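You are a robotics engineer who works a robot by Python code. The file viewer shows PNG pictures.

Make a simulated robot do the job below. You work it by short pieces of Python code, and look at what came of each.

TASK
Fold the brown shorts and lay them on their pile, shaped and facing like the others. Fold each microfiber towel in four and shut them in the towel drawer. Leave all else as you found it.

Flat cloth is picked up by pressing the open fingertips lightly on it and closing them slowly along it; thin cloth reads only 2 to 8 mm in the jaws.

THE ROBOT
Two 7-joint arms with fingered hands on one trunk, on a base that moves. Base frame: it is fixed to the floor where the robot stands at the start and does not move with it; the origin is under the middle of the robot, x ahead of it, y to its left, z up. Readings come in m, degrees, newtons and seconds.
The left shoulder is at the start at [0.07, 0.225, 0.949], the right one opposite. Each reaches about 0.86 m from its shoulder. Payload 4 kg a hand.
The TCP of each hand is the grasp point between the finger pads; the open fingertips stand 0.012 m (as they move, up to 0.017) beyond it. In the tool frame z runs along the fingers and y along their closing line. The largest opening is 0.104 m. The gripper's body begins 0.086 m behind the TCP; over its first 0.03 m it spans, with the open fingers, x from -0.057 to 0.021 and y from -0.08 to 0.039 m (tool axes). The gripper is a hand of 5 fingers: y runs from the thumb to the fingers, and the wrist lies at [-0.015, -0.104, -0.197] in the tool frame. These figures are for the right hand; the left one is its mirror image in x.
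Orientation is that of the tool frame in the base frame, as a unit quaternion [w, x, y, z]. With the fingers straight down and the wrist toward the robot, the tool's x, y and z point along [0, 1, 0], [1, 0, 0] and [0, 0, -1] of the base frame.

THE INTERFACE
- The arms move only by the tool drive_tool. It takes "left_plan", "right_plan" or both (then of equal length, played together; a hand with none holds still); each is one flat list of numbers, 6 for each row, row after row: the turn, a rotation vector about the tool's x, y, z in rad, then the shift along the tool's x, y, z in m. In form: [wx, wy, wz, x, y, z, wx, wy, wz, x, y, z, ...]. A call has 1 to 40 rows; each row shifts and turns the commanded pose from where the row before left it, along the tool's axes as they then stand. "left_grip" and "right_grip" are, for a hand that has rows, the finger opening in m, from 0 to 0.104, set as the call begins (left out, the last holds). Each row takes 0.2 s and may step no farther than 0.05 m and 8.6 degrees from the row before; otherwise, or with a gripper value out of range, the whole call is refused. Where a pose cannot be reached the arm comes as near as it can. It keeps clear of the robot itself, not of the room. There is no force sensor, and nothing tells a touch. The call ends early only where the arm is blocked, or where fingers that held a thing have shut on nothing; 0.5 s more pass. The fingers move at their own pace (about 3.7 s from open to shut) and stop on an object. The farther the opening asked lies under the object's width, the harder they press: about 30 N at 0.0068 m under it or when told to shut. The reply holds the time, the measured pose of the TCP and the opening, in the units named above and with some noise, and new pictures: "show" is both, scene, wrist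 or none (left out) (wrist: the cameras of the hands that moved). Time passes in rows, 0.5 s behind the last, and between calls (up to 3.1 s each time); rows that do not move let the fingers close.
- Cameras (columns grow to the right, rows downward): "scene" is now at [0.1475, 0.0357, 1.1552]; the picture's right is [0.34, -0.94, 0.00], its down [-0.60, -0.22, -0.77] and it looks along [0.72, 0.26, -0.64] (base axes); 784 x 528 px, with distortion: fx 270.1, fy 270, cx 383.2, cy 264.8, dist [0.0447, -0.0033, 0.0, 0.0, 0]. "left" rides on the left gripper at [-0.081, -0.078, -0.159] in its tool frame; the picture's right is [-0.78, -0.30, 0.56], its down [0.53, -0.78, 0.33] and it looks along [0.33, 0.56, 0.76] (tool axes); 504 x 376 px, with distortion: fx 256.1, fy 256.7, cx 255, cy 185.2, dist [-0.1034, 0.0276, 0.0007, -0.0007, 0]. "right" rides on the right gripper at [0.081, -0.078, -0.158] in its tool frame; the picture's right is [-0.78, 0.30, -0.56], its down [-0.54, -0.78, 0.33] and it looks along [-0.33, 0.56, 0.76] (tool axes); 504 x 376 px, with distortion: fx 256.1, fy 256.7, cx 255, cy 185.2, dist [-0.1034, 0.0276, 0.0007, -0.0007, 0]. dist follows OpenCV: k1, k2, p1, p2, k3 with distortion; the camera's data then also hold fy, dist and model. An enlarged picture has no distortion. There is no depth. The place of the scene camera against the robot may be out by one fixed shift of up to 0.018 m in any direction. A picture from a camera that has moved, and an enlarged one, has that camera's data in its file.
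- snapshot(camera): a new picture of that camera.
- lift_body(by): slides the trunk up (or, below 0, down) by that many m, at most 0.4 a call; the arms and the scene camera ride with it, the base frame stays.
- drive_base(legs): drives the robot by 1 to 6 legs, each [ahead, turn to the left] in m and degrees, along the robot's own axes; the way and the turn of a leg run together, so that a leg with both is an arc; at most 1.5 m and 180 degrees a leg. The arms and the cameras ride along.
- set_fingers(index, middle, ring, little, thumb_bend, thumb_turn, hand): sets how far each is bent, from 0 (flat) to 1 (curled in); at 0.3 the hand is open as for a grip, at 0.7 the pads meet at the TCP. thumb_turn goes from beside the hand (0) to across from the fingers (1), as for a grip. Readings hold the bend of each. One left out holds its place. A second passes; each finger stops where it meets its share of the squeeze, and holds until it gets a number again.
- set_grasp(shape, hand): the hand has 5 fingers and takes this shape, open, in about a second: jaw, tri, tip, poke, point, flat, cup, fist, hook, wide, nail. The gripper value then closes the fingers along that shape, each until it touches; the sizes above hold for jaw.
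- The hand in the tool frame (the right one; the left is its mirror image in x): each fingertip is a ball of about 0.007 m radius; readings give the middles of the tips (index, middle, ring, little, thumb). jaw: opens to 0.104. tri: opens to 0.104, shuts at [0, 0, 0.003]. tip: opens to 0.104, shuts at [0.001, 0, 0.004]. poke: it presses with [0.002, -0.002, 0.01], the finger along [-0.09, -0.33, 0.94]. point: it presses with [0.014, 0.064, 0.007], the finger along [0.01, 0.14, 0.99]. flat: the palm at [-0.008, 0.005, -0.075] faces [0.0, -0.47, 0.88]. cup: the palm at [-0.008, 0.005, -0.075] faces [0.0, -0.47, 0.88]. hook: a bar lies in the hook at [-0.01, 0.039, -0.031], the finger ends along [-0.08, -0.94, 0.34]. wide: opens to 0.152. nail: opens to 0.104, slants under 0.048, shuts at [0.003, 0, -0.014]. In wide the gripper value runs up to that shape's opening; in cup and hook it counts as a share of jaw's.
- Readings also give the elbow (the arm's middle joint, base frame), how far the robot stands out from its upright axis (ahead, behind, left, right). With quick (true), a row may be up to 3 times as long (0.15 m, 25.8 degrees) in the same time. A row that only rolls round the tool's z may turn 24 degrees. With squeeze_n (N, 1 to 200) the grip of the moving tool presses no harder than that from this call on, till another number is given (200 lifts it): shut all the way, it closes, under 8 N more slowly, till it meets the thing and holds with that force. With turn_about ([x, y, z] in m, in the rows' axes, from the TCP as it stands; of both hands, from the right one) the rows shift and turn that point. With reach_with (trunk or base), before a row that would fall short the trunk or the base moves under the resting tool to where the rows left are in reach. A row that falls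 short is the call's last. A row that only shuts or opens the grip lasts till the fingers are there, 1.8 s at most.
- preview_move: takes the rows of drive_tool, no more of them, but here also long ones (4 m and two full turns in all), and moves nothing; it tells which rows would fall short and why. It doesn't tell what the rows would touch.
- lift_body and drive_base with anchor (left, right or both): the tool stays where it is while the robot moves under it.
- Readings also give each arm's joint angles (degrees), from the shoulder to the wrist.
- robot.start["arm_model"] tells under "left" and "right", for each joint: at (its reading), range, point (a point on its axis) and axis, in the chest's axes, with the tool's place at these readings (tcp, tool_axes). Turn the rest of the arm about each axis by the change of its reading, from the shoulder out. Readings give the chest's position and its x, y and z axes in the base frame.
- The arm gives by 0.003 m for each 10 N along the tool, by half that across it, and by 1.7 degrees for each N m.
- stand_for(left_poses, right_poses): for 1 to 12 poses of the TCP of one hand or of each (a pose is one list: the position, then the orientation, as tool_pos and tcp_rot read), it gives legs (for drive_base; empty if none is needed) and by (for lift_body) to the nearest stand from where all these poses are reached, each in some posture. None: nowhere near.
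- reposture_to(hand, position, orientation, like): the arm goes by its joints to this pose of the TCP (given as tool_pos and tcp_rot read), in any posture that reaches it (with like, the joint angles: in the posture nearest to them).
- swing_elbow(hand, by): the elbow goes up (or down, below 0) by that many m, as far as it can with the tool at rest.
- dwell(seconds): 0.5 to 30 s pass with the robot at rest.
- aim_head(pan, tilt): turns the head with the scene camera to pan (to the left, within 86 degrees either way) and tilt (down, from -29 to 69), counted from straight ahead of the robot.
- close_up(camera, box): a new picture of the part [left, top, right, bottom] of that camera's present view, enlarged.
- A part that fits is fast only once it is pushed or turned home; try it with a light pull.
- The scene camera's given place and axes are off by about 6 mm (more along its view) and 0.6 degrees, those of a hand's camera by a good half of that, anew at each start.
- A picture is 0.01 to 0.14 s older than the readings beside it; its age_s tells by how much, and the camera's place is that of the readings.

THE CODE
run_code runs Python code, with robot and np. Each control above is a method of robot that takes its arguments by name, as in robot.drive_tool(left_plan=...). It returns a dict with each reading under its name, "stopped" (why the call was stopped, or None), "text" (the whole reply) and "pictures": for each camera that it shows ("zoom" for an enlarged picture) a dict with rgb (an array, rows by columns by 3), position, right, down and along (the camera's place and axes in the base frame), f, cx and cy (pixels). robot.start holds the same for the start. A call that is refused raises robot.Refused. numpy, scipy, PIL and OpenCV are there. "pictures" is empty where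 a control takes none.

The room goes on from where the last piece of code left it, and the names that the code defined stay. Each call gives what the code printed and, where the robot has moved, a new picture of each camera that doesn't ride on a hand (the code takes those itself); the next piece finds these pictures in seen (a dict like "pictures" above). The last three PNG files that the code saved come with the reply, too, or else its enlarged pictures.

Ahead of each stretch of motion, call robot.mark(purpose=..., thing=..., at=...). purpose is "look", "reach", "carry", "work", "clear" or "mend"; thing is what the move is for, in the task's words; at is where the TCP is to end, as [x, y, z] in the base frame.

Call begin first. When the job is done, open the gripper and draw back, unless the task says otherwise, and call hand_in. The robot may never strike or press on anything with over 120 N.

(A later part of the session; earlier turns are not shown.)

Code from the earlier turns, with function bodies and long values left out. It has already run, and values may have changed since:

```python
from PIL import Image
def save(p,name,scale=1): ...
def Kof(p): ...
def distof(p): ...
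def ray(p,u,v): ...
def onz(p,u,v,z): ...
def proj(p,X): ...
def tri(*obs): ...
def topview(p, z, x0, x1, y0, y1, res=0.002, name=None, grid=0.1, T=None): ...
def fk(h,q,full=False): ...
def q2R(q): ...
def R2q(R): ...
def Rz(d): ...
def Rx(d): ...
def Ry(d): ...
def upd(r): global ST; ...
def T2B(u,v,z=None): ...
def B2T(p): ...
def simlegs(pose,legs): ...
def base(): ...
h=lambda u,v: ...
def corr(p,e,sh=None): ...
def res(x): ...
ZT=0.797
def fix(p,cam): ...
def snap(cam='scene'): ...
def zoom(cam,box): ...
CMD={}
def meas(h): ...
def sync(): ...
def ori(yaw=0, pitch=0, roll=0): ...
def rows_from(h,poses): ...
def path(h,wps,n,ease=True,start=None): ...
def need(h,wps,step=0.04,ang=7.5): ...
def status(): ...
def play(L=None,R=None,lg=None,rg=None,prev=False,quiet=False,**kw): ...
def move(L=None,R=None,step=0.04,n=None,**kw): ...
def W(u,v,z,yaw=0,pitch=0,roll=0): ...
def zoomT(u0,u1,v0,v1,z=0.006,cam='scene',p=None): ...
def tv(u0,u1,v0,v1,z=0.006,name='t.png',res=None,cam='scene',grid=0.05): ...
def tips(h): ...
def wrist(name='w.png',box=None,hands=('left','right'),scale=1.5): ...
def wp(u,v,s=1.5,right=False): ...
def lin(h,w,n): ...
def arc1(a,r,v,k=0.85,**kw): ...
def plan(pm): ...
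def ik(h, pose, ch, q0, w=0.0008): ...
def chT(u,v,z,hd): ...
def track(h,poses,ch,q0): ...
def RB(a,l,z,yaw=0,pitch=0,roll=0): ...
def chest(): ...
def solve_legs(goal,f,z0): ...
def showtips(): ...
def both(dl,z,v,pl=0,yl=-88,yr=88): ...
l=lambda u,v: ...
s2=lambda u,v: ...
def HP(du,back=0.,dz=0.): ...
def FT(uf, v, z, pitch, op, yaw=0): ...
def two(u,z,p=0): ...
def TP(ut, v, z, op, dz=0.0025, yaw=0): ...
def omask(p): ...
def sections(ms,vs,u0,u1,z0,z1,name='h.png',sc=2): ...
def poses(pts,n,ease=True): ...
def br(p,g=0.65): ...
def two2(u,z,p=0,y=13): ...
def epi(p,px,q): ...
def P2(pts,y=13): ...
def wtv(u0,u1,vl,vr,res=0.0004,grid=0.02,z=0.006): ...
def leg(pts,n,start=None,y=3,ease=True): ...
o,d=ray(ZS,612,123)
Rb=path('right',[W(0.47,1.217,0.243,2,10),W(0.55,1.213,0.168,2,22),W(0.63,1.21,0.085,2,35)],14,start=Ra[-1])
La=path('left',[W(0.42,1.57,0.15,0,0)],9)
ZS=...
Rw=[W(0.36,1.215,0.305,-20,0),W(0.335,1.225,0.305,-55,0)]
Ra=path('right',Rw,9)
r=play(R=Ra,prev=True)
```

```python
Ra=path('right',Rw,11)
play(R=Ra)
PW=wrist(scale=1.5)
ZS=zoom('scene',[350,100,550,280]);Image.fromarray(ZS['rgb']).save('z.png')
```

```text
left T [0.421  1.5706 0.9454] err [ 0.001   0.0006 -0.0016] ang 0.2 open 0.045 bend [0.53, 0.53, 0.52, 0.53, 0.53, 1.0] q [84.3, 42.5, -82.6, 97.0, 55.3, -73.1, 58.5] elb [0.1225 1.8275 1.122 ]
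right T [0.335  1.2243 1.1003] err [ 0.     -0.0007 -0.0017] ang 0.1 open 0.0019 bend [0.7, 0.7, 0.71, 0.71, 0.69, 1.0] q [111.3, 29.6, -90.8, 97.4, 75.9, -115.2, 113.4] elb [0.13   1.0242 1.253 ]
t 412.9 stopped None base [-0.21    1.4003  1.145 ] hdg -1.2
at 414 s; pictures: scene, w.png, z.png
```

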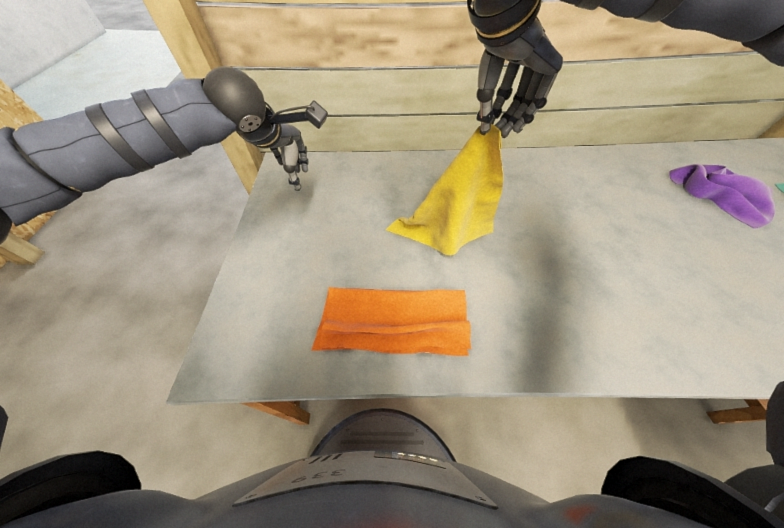

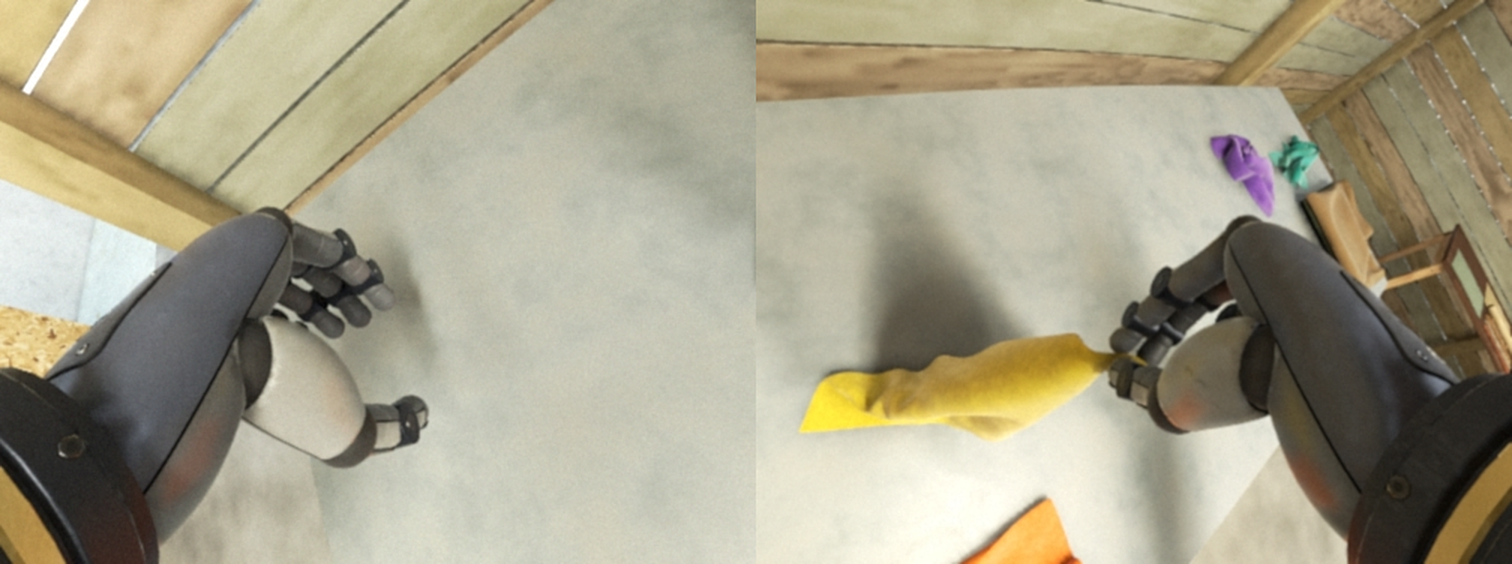

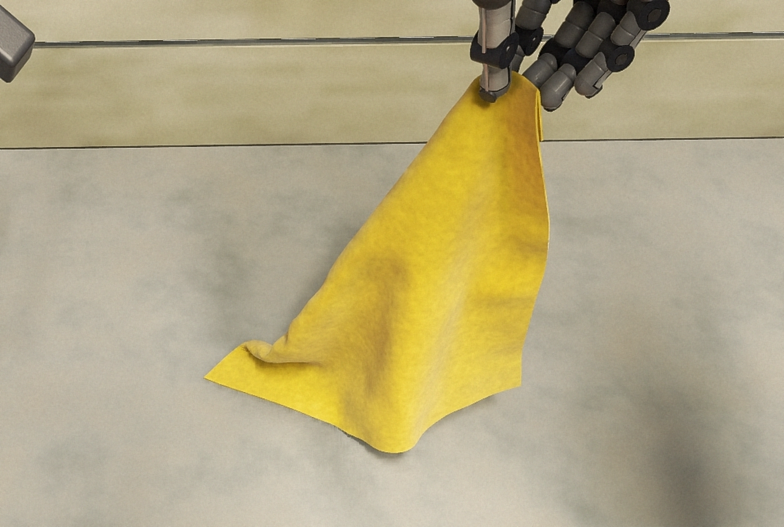

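```python
Rw=[W(0.375,1.20,0.275,-50,2),W(0.46,1.165,0.21,-38,10),W(0.54,1.135,0.14,-24,22),W(0.60,1.115,0.062,-12,33)]
Ra=path('right',Rw,18)
r=play(R=Ra,prev=True)
if 'every row is in reach' in r['text']:
    play(R=Ra)
    PW=wrist(scale=1.5)
    tv(0.22,0.68,1.02,1.48,grid=0.02)
```

```text
every row is in reach
right fingertips at the last pose, as now bent (base frame): [[1.102, 1.149, 0.857], [1.101, 1.132, 0.859], [1.094, 1.115, 0.858], [1.087, 1.101, 0.869], [1.088, 1.144, 0.85]]
left T [0.421  1.5704 0.9454] err [ 0.001   0.0004 -0.0016] ang 0.2 open 0.045 bend [0.53, 0.53, 0.52, 0.53, 0.53, 1.0] q [85.0, 42.5, -82.3, 97.0, 56.0, -73.7, 58.2] elb [0.1225 1.8275 1.118 ]
right T [0.5999 1.1146 0.8566] err [-0.0001 -0.0004 -0.0024] ang 0.3 open 0.0019 bend [0.7, 0.7, 0.71, 0.71, 0.69, 1.0] q [83.5, 29.0, -113.4, 58.9, 9.0, -37.0, 106.5] elb [0.1484 1.0256 1.097 ]
t 417.6 stopped None base [-0.2099  1.4     1.1381] hdg -1.2
at 418 s; pictures: scene, w.png, t.png
```

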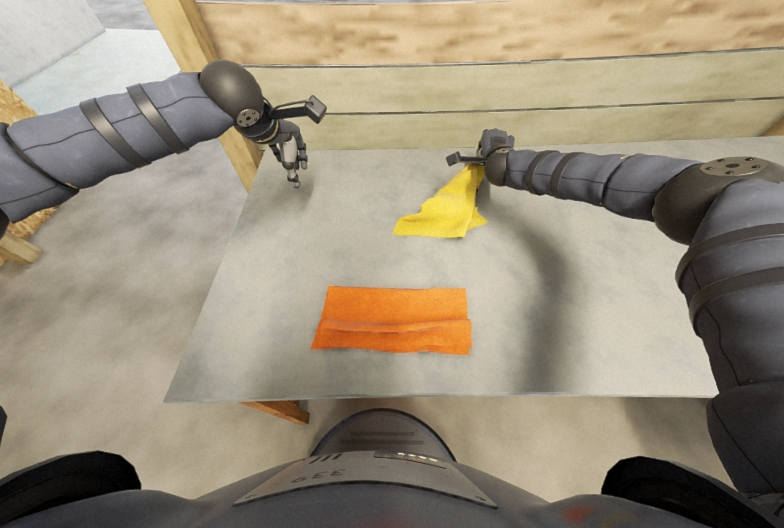

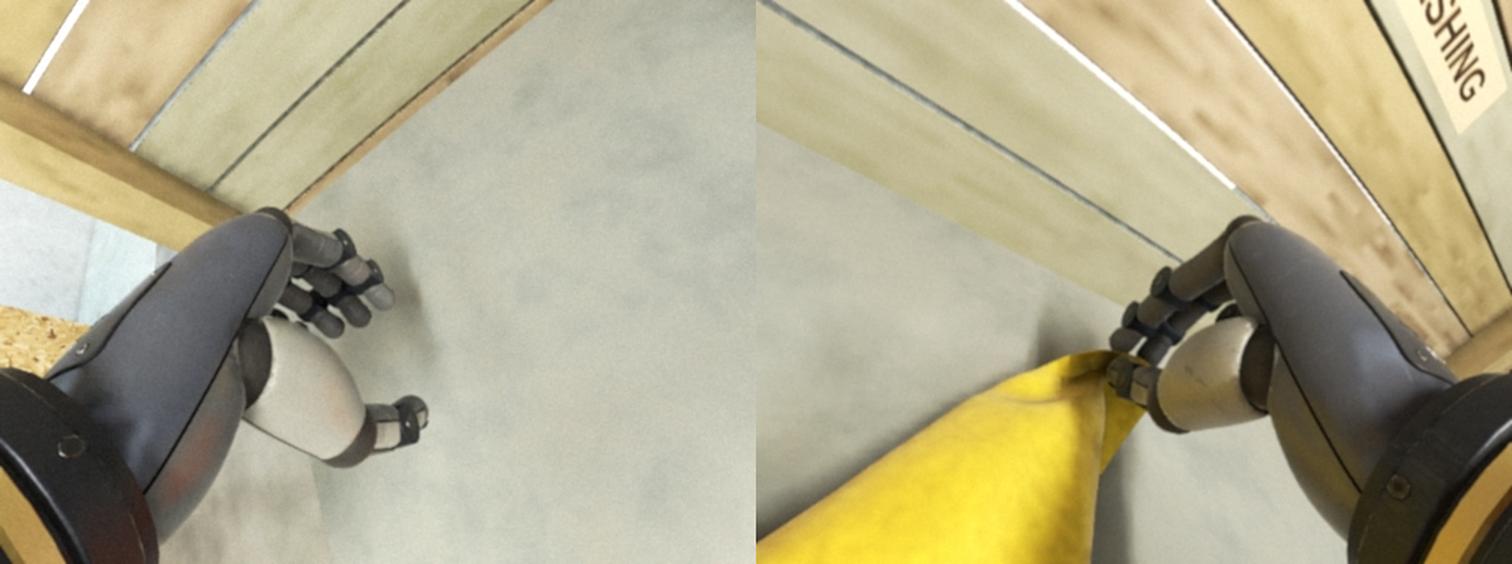

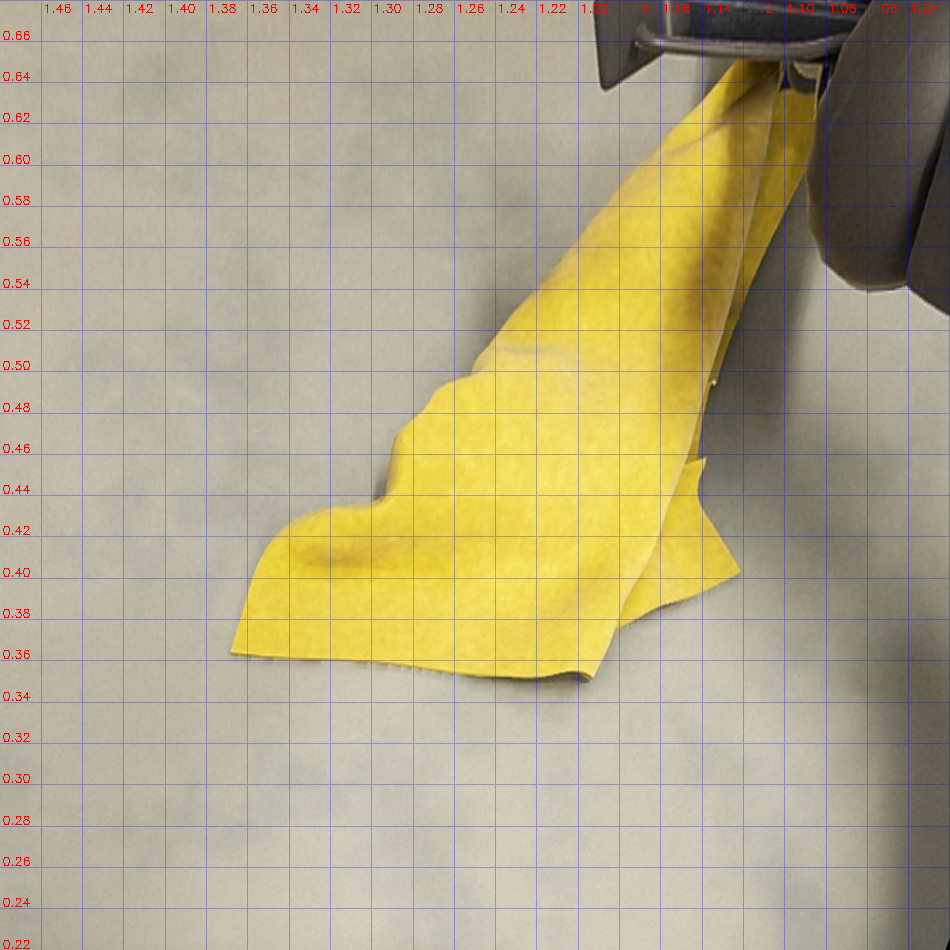

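```python
def CP(tu,tv_,z,op,yaw,dz=0.):
    # pose with the thumb tip over (tu,tv_), its underside z over ZT, fingers dz higher
    return TP(tu,tv_,z,op,dz,yaw)
b0=W(0.603,1.113,0.05,-12,31)
Rw=[W(0.60,1.112,0.095,-8,28),W(0.50,1.125,0.105,22,20),CP(0.408,1.136,0.035,0.048,55,0.016)]
Lw=[W(0.40,1.43,0.11,-30,0),CP(0.376,1.354,0.028,0.048,-58,0.0)]
Ra=lin('right',b0,4)+path('right',Rw,16,start=b0);La=path('left',Lw,20)
r=play(L=La,R=Ra,prev=True)
if 'every row is in reach' in r['text']:
    robot.mark(purpose='reach',thing='yellow microfiber towel',at=[float(x) for x in Lw[-1][0]])
    play(L=La,R=Ra,lg=0.048,rg=0.048);showtips()
    wtv(0.32,0.52,(1.22,1.42),(1.06,1.26),res=0.0003)
    tv(0.22,0.68,1.02,1.48,grid=0.02)
```

```text
every row is in reach
left fingertips at the last pose, as now bent (base frame): [[0.874, 1.298, 0.83], [0.886, 1.31, 0.83], [0.9, 1.32, 0.833], [0.912, 1.327, 0.846], [0.839, 1.348, 0.831]]
right fingertips at the last pose, as now bent (base frame): [[0.912, 1.172, 0.846], [0.928, 1.165, 0.847], [0.941, 1.153, 0.848], [0.953, 1.144, 0.861], [0.911, 1.157, 0.843]]
left T [0.3939 1.3277 0.8344] err [ 0.0012  0.0004 -0.0006] ang 0.3 open 0.0477 bend [0.52, 0.52, 0.52, 0.52, 0.51, 1.0] q [75.0, 14.3, -85.7, 73.1, 74.7, -49.3, 2.4] elb [0.1781 1.6811 1.057 ]
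right T [0.4252 1.1601 0.8485] err [ 0.0001 -0.0002 -0.0014] ang 0.3 open 0.0471 bend [0.52, 0.52, 0.52, 0.52, 0.52, 1.0] q [103.1, 43.0, -138.4, 75.4, 4.7, 28.1, 87.2] elb [0.0998 0.9548 1.181 ]
t 422.4 stopped None base [-0.2102  1.4002  1.1389] hdg -1.2
left [[0.4061 1.2988 0.0268]
 [0.4199 1.3073 0.0263]
 [0.4338 1.3161 0.0303]
 [0.3765 1.3546 0.027 ]] [[-0.005, 0.031, 0.0036], [0.0112, 0.0311, 0.0041], [0.0276, 0.0311, 0.0], [0.0417, 0.0332, -0.0124], [-0.0004, -0.032, 0.0034]]
right [[0.4384 1.1894 0.0488]
 [0.452  1.1787 0.0489]
 [0.4652 1.1685 0.0526]
 [0.4074 1.1362 0.0331]] [[0.0061, 0.0316, 0.004], [-0.0112, 0.0308, 0.0036], [-0.0278, 0.031, -0.0002], [-0.0414, 0.0332, -0.012], [0.0007, -0.0317, 0.0034]]
at 422 s; pictures: scene, w.png, t.png
```

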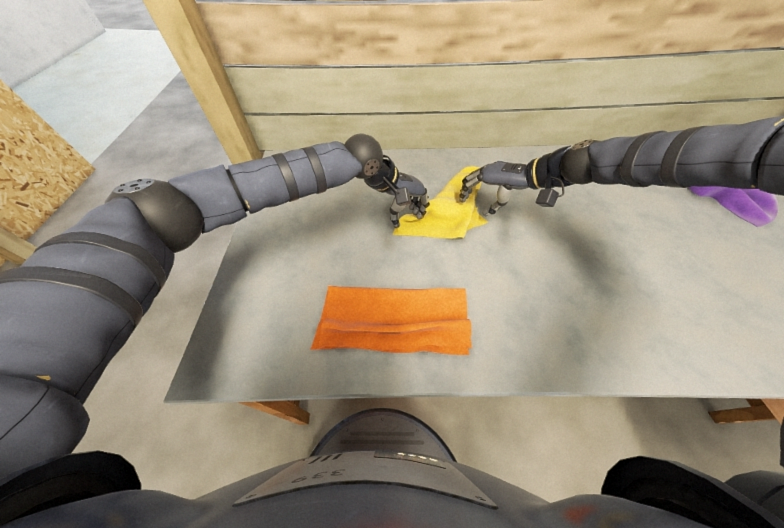

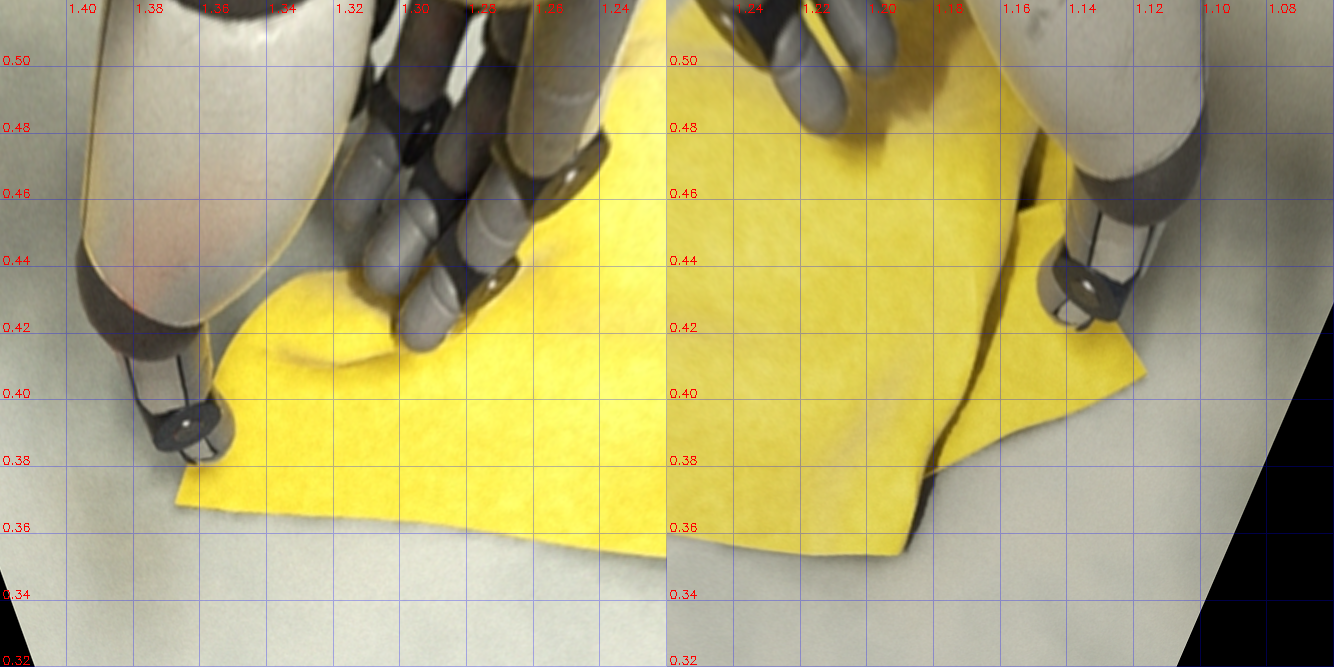

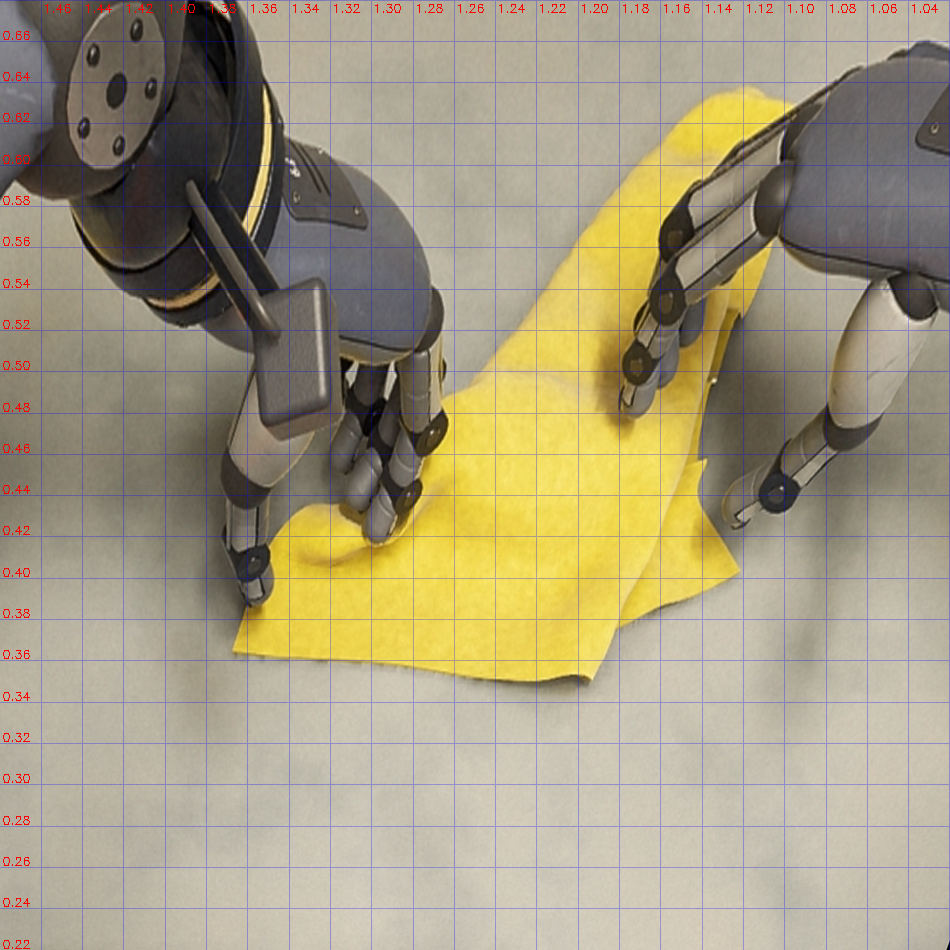

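```python
a0=CP(0.377,1.353,0.026,0.048,-73,0.001);a1=CP(0.377,1.353,0.0028,0.048,-73,0.0006)
b1=CP(0.410,1.134,0.0040,0.048,55,0.020)
La=lin('left',a0,2)+path('left',[a1],4,True,a0);Ra=path('right',[b1],6)
play(L=La,R=Ra);showtips()
wtv(0.32,0.52,(1.22,1.42),(1.06,1.26),res=0.0003)
```

```text
left T [0.3865 1.3221 0.8129] err [ 0.0003 -0.0008  0.0028] ang 0.3 open 0.0484 bend [0.52, 0.52, 0.52, 0.52, 0.5, 1.0] q [71.4, 12.2, -82.6, 66.2, 86.5, -50.3, -24.2] elb [0.1745 1.6695 1.037 ]
right T [0.4271 1.1567 0.8225] err [ 0.0005 -0.001   0.0017] ang 0.3 open 0.0471 bend [0.52, 0.52, 0.52, 0.52, 0.5, 1.0] q [92.1, 46.5, -125.9, 72.2, -0.9, 28.7, 84.9] elb [0.0908 0.942  1.136 ]
t 424.1 stopped None base [-0.2113  1.4002  1.1388] hdg -1.3
left [[0.3908 1.291  0.0057]
 [0.4064 1.2946 0.0065]
 [0.422  1.3005 0.0094]
 [0.3767 1.3525 0.0051]] [[-0.005, 0.031, 0.0036], [0.011, 0.0321, 0.0029], [0.0276, 0.0311, 0.0], [0.0417, 0.0332, -0.0124], [-0.0004, -0.032, 0.0034]]
right [[0.4401 1.1858 0.0248]
 [0.4537 1.1751 0.0249]
 [0.4667 1.1647 0.0287]
 [0.4109 1.1331 0.006 ]] [[0.0061, 0.0316, 0.004], [-0.0112, 0.0308, 0.0036], [-0.0278, 0.031, -0.0002], [-0.0414, 0.0332, -0.012], [-0.0003, -0.0311, 0.0027]]
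at 424 s; pictures: scene, w.png
```

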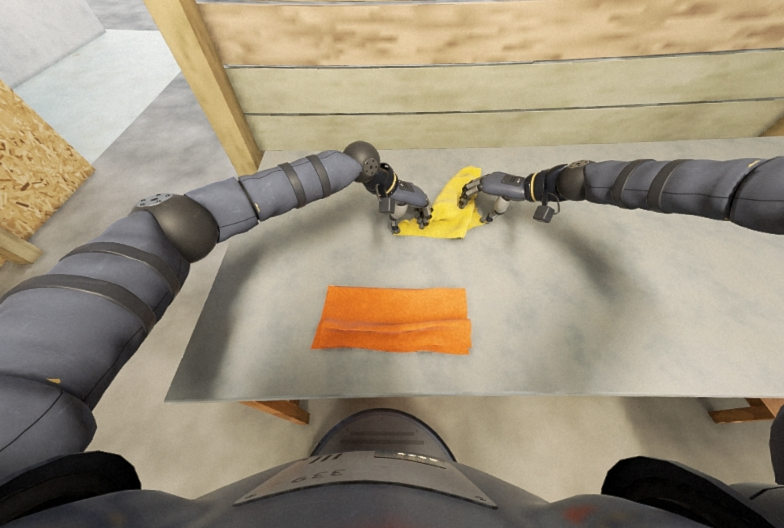

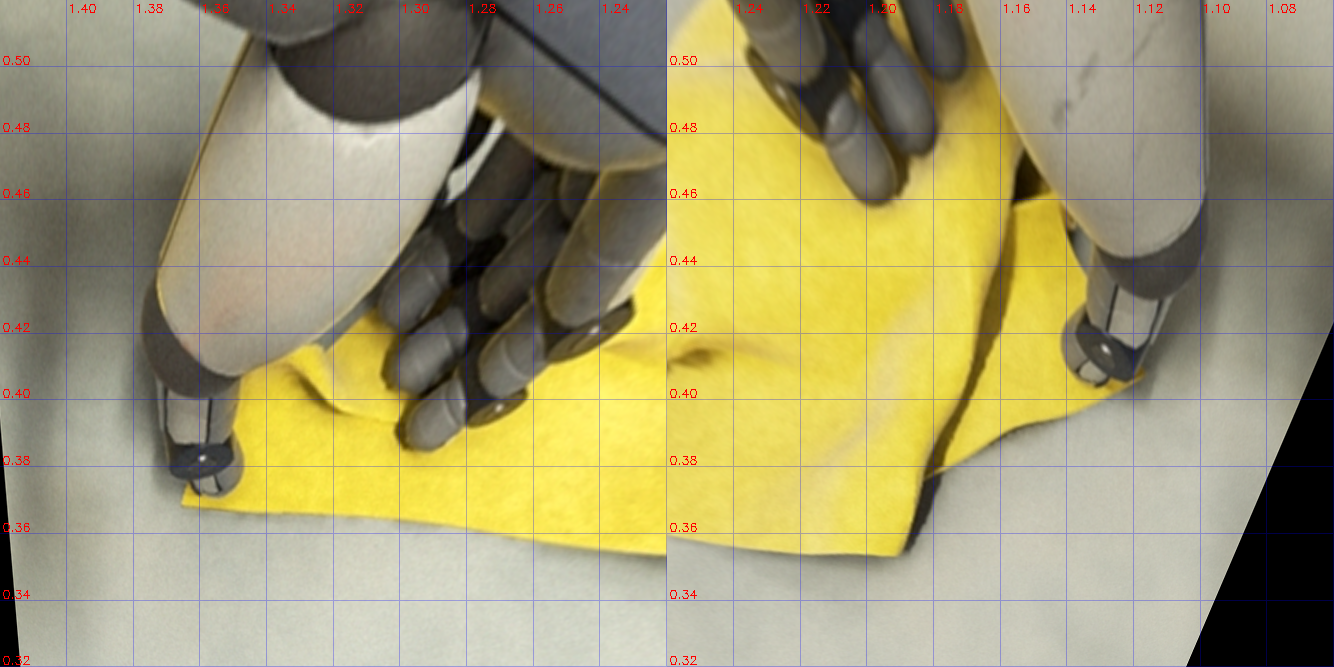

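```python
p,Rm=CMD['left'];yd=Rm[:,1].copy();yd[2]=0
a=(p+yd*0.018+[0,0,0.0003],Rm)
play(L=lin('left',a,8)+[a]*2,lg=0.004);showtips()
ZL=zoom('left',[225,170,335,270]);Image.fromarray(br(ZL,1.0)).resize((1008,752),Image.LANCZOS).save('w.png')
ZS=zoom('scene',[385,195,455,245]);Image.fromarray(ZS['rgb']).save('z.png')
```

```text
left T [0.3912 1.3055 0.8114] err [-0.0003 -0.0002  0.001 ] ang 0.2 open 0.0043 bend [0.71, 0.71, 0.71, 0.71, 0.7, 1.0] q [71.5, 8.7, -82.2, 61.9, 86.7, -50.6, -25.2] elb [0.1766 1.649  1.037 ]
right T [0.4273 1.1573 0.8235] err [ 0.0007 -0.0004  0.0027] ang 0.3 open 0.0471 bend [0.52, 0.52, 0.52, 0.52, 0.53, 1.0] q [92.3, 46.5, -126.0, 72.3, -0.9, 28.7, 85.1] elb [0.0918 0.9418 1.137 ]
t 426.6 stopped None base [-0.2115  1.4005  1.1386] hdg -1.3
left [[0.3865 1.2991 0.0042]
 [0.404  1.3033 0.0059]
 [0.419  1.3096 0.0072]
 [0.3918 1.3038 0.0087]] [[-0.0063, 0.0047, 0.0033], [0.0117, 0.0058, 0.0016], [0.0278, 0.0042, 0.0003], [0.0434, 0.0052, -0.0131], [0.0001, 0.0018, -0.0013]]
right [[0.4403 1.1863 0.0258]
 [0.4539 1.1757 0.0259]
 [0.4669 1.1653 0.0297]
 [0.4106 1.1336 0.0065]] [[0.0061, 0.0316, 0.004], [-0.0112, 0.0308, 0.0036], [-0.0278, 0.031, -0.0002], [-0.0414, 0.0332, -0.012], [0.0, -0.0316, 0.0031]]
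at 428 s; pictures: scene, w.png, z.png
```

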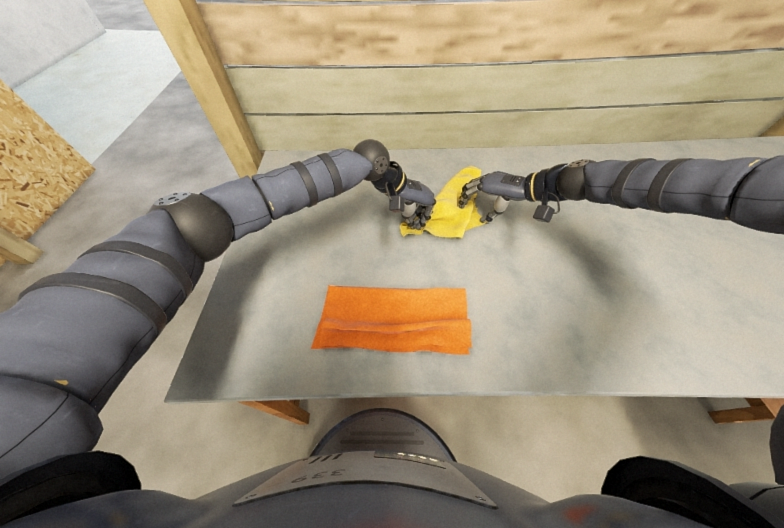

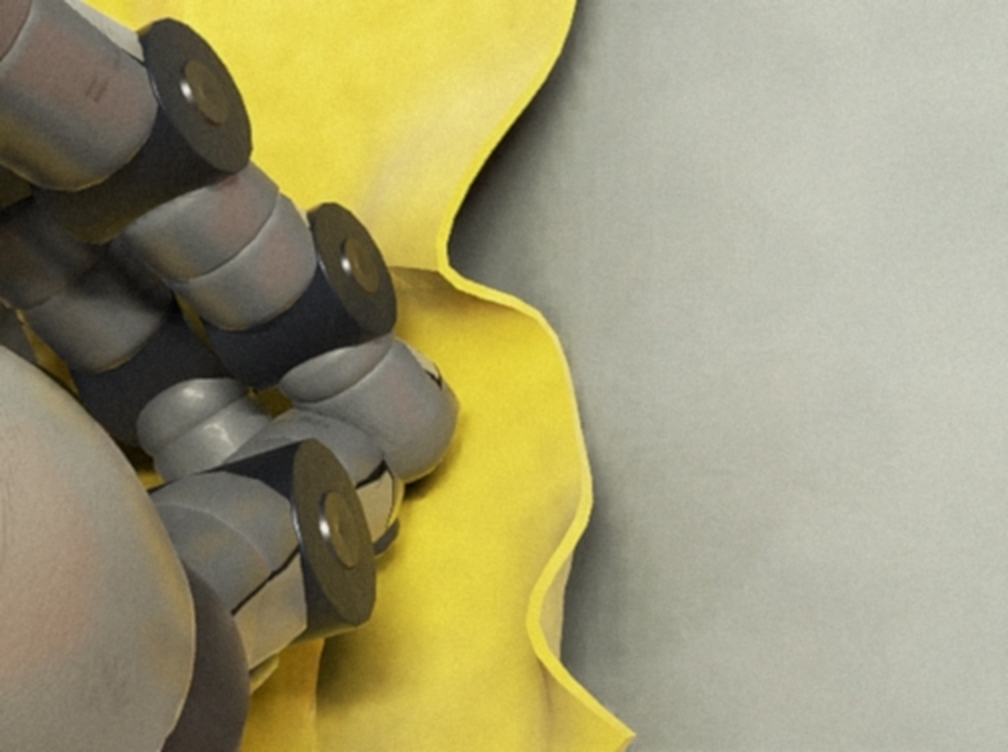

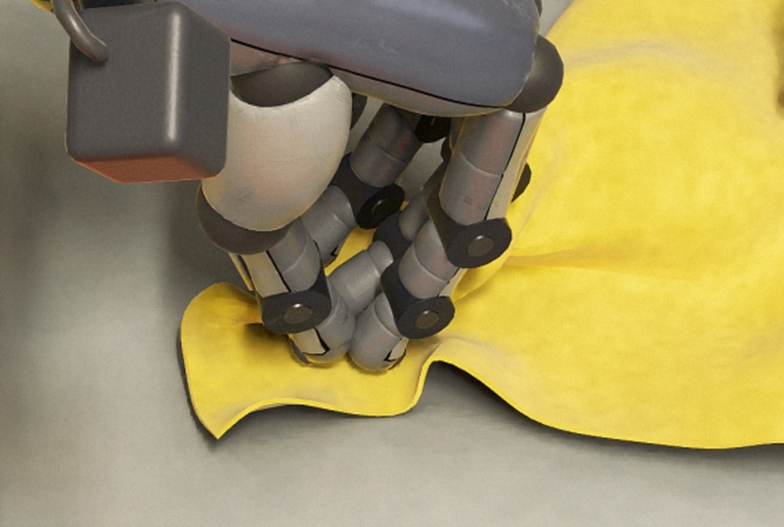

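```python
robot.mark(purpose='mend',thing='yellow microfiber towel',at=[float(x) for x in W(0.385,1.32,0.014)[0]])
a0=W(0.391,1.306,0.04,-73,0);a1=W(0.385,1.322,0.055,-68,0)
play(L=lin('left',a0,2),quiet=True)
play(L=lin('left',a1,6),lg=0.050);showtips()
ZLt=tv(0.32,0.48,1.22,1.42,cam='left',name='w.png',grid=0.02,res=0.00022)
ZS=zoom('scene',[385,195,455,245]);Image.fromarray(ZS['rgb']).save('z.png')
tv(0.32,0.48,1.22,1.42,grid=0.02,res=0.00022);
```

```text
left T [0.3853 1.3217 0.8517] err [ 0.0003 -0.0003 -0.0003] ang 0.2 open 0.0499 bend [0.51, 0.51, 0.51, 0.51, 0.51, 1.0] q [75.9, 13.6, -83.7, 71.4, 83.7, -51.8, -12.8] elb [0.1807 1.6777 1.062 ]
right T [0.4275 1.1576 0.8231] err [ 0.0009 -0.0001  0.0023] ang 0.3 open 0.048 bend [0.52, 0.52, 0.52, 0.52, 0.51, 1.0] q [92.2, 46.5, -126.0, 72.3, -0.9, 28.7, 85.0] elb [0.0918 0.9418 1.137 ]
t 430.4 stopped None base [-0.2109  1.4004  1.1392] hdg -1.2
left [[0.3916 1.2894 0.0435]
 [0.4075 1.2952 0.0433]
 [0.4228 1.3019 0.0478]
 [0.3732 1.3527 0.044 ]] [[-0.0062, 0.0323, 0.0043], [0.0108, 0.0328, 0.0045], [0.0275, 0.0323, 0.0], [0.0419, 0.0343, -0.0125], [0.0003, -0.0333, 0.0036]]
right [[0.4405 1.1866 0.0254]
 [0.4541 1.1759 0.0255]
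 [0.4671 1.1655 0.0293]
 [0.4108 1.1335 0.0062]] [[0.0061, 0.0316, 0.004], [-0.0112, 0.0308, 0.0036], [-0.0278, 0.031, -0.0002], [-0.0414, 0.0332, -0.012], [-0.0002, -0.0319, 0.0029]]
at 430 s; pictures: scene, w.png, z.png, t.png
```

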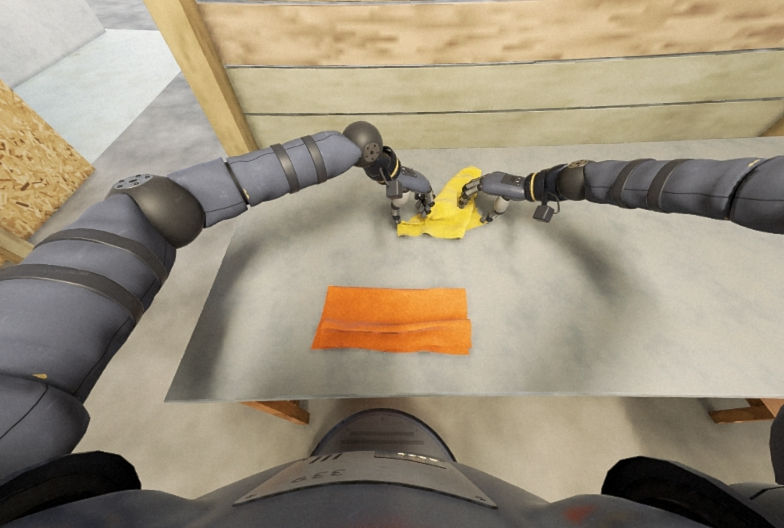

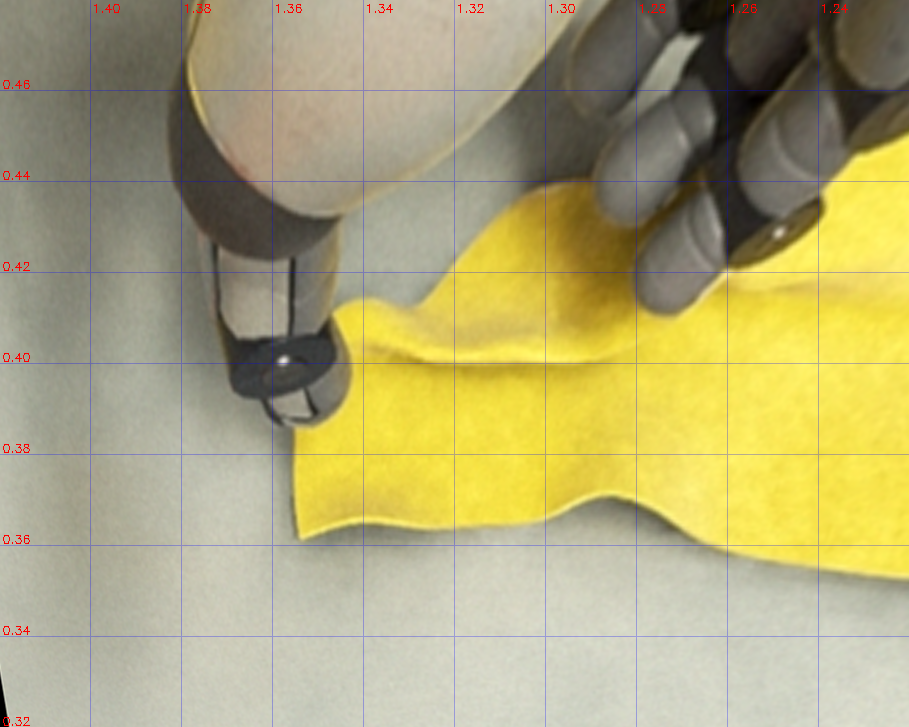

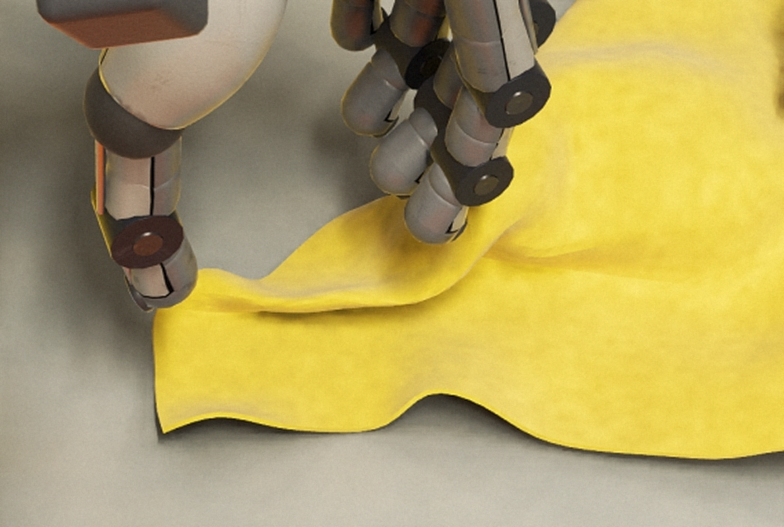

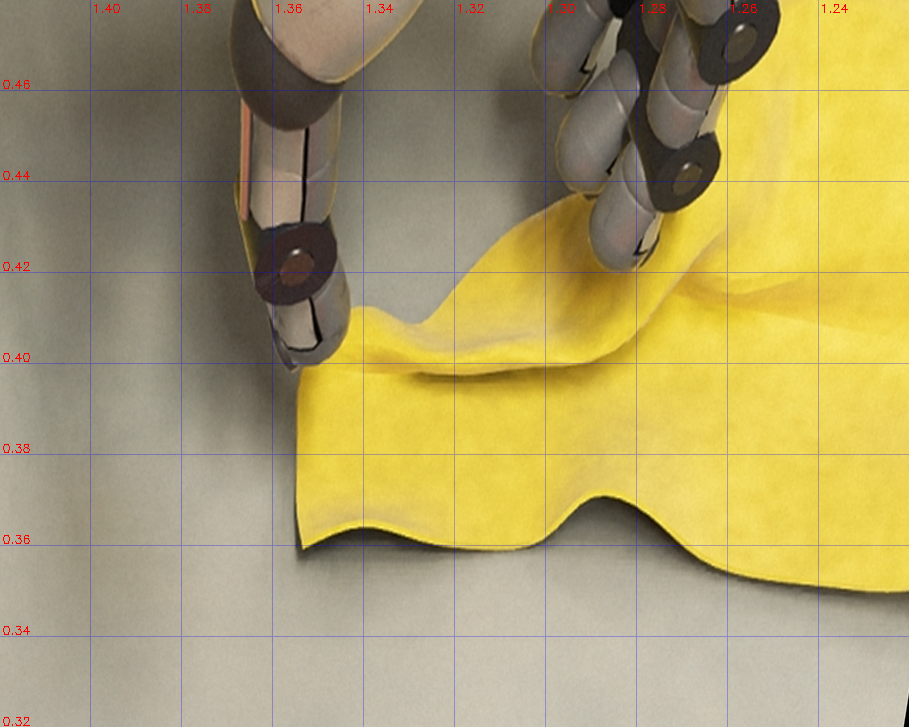

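```python
a0=W(0.397,1.325,0.05,-8,0);a1=W(0.397,1.324,0.0148,-6,0.8)
La=path('left',[a0],7)+path('left',[a1],4,True,a0)
r=play(L=La,prev=True)
if 'every row is in reach' in r['text']:
    play(L=La,lg=0.045,quiet=True);showtips()
    ZL=zoom('left',[215,160,345,280]);Image.fromarray(br(ZL,1.0)).save('a.png')
    play(L=[a1]*8,lg=0.004);showtips()
    ZL=zoom('left',[215,160,345,280]);Image.fromarray(br(ZL,1.0)).resize((1008,752),Image.LANCZOS).save('w.png')
    ZS=zoom('scene',[385,195,455,245]);Image.fromarray(ZS['rgb']).save('z.png')
```

```text
every row is in reach
left fingertips at the last pose, as now bent (base frame): [[0.896, 1.317, 0.807], [0.895, 1.334, 0.807], [0.895, 1.351, 0.811], [0.897, 1.365, 0.823], [0.831, 1.32, 0.808]]
Traceback (most recent call last):
  File "code165", line 5, in <module>
    play(L=La,lg=0.045,quiet=True);showtips()
    ~~~~^^^^^^^^^^^^^^^^^^^^^^^^^^
  File "code15", line 38, in play
    r=upd(robot.drive_tool(**a,**kw))
          ~~~~~~~~~~~~~~~~^^^^^^^^^^
Refused: row 3 steps farther than a row can; nothing moved
at 430 s; pictures: scene
```

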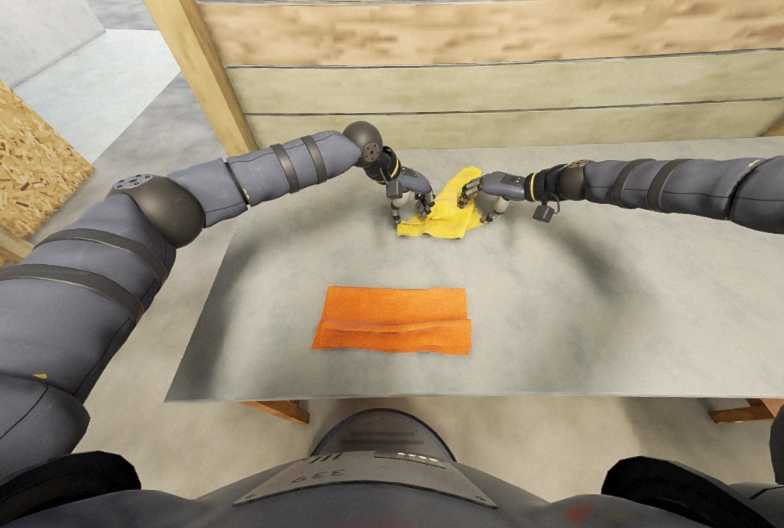

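```python
La=path('left',[a0],8,False)+path('left',[a1],4,True,a0)
play(L=La,lg=0.045,quiet=True);showtips()
ZL=zoom('left',[215,160,345,280]);Image.fromarray(br(ZL,1.0)).save('a.png')
play(L=[a1]*8,lg=0.004);showtips()
ZL=zoom('left',[215,160,345,280]);Image.fromarray(br(ZL,1.0)).resize((1008,752),Image.LANCZOS).save('w.png')
ZS=zoom('scene',[385,195,455,245]);Image.fromarray(ZS['rgb']).save('z.png')
```

```text
left [[0.4264 1.3143 0.006 ]
 [0.4289 1.3309 0.0053]
 [0.4303 1.3474 0.0093]
 [0.3667 1.3264 0.0054]] [[-0.0059, 0.0296, 0.0037], [0.0109, 0.0303, 0.0044], [0.0274, 0.03, 0.0003], [0.0416, 0.0322, -0.0116], [-0.0002, -0.0311, 0.0033]]
right [[0.4401 1.1868 0.0257]
 [0.4538 1.1761 0.0259]
 [0.4667 1.1657 0.0296]
 [0.4104 1.1336 0.0066]] [[0.0061, 0.0316, 0.004], [-0.0112, 0.0308, 0.0036], [-0.0278, 0.031, -0.0002], [-0.0414, 0.0332, -0.012], [-0.0002, -0.0319, 0.0029]]
left T [0.3978 1.323  0.813 ] err [ 0.0008 -0.001   0.0012] ang 0.4 open 0.0 bend [0.7, 0.71, 0.72, 0.72, 0.69, 1.0] q [73.3, 6.6, -90.3, 77.0, 37.8, -70.6, 74.3] elb [0.1799 1.6374 1.045 ]
right T [0.4273 1.1575 0.8227] err [ 0.0007 -0.0002  0.0019] ang 0.3 open 0.048 bend [0.52, 0.52, 0.52, 0.52, 0.5, 1.0] q [92.1, 46.5, -125.9, 72.2, -0.9, 28.7, 84.9] elb [0.0918 0.9418 1.137 ]
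t 436.7 stopped None base [-0.2111  1.4003  1.1395] hdg -1.2
left [[0.4034 1.3164 0.0051]
 [0.4046 1.3327 0.0046]
 [0.4006 1.35   0.0088]
 [0.3877 1.3239 0.0052]] [[-0.0059, 0.0062, 0.004], [0.0104, 0.0056, 0.0045], [0.0272, -0.0001, 0.0001], [0.0431, 0.0028, -0.0117], [-0.0002, -0.0102, 0.0036]]
right [[0.4403 1.1865 0.025 ]
 [0.4539 1.1758 0.0251]
 [0.4669 1.1655 0.0289]
 [0.4104 1.1333 0.0073]] [[0.0061, 0.0316, 0.004], [-0.0112, 0.0308, 0.0036], [-0.0278, 0.031, -0.0002], [-0.0414, 0.0332, -0.012], [-0.0001, -0.0316, 0.0014]]
at 437 s; pictures: scene, a.png, w.png, z.png
```

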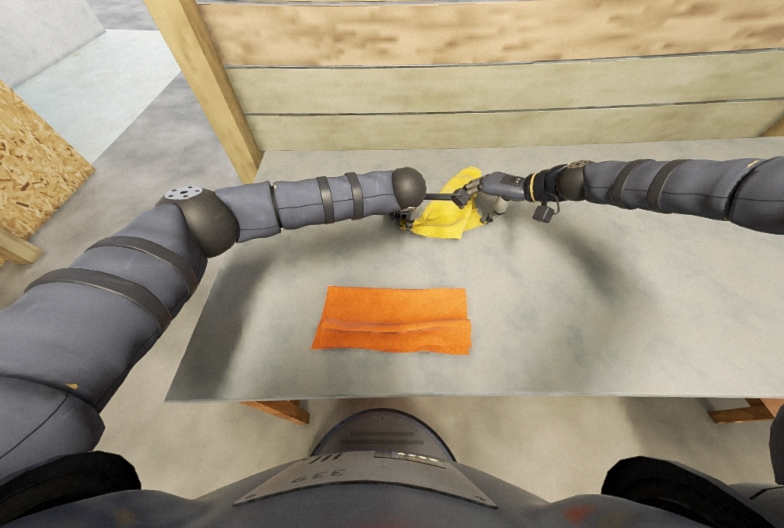

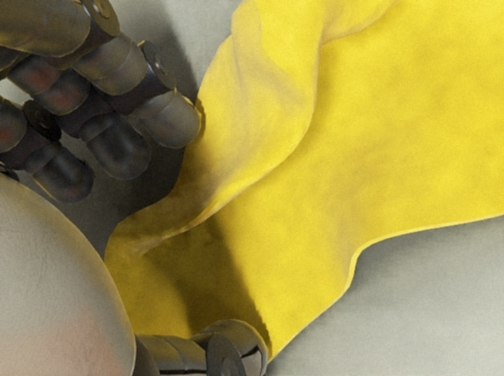

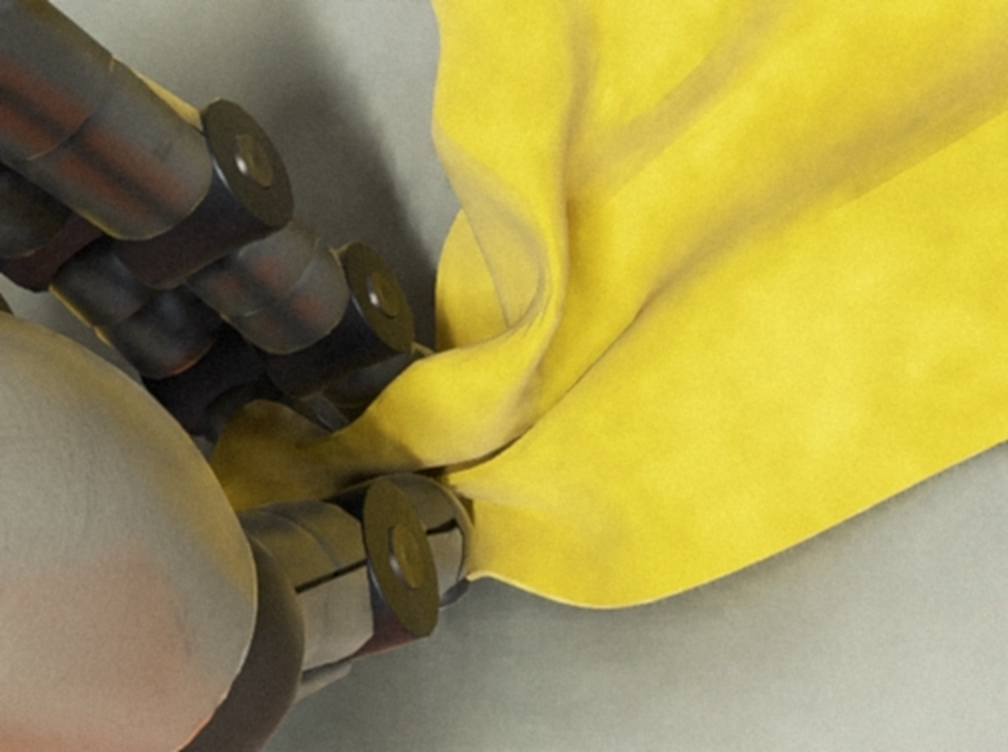

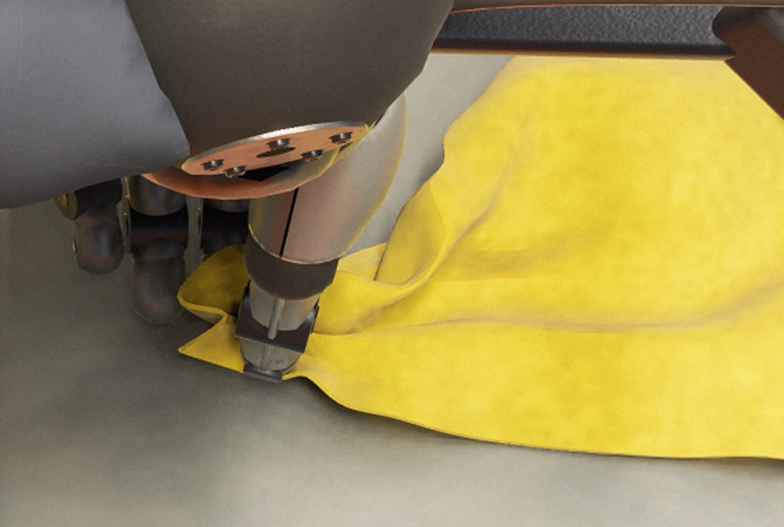

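```python
move(L=[W(0.39,1.345,0.035,-6,0),W(0.378,1.381,0.04,-6,0)],n=7)
wtv(0.32,0.54,(1.22,1.42),(1.06,1.26),res=0.0003)
tv(0.22,0.68,1.02,1.48,grid=0.02);
```

```text
left T [0.3785 1.3802 0.8364] err [ 0.0005 -0.0008 -0.0006] ang 0.4 open 0.0 bend [0.69, 0.71, 0.72, 0.72, 0.7, 1.0] q [75.4, 17.7, -89.6, 90.8, 40.3, -73.9, 74.9] elb [0.1748 1.6998 1.058 ]
right T [0.4275 1.1575 0.8233] err [ 0.0009 -0.0002  0.0025] ang 0.2 open 0.048 bend [0.52, 0.52, 0.52, 0.52, 0.51, 1.0] q [92.4, 46.5, -126.1, 72.4, -0.9, 28.7, 85.2] elb [0.0918 0.9418 1.137 ]
t 438.6 stopped None base [-0.2109  1.4002  1.1385] hdg -1.3
at 439 s; pictures: scene, w.png, t.png
```

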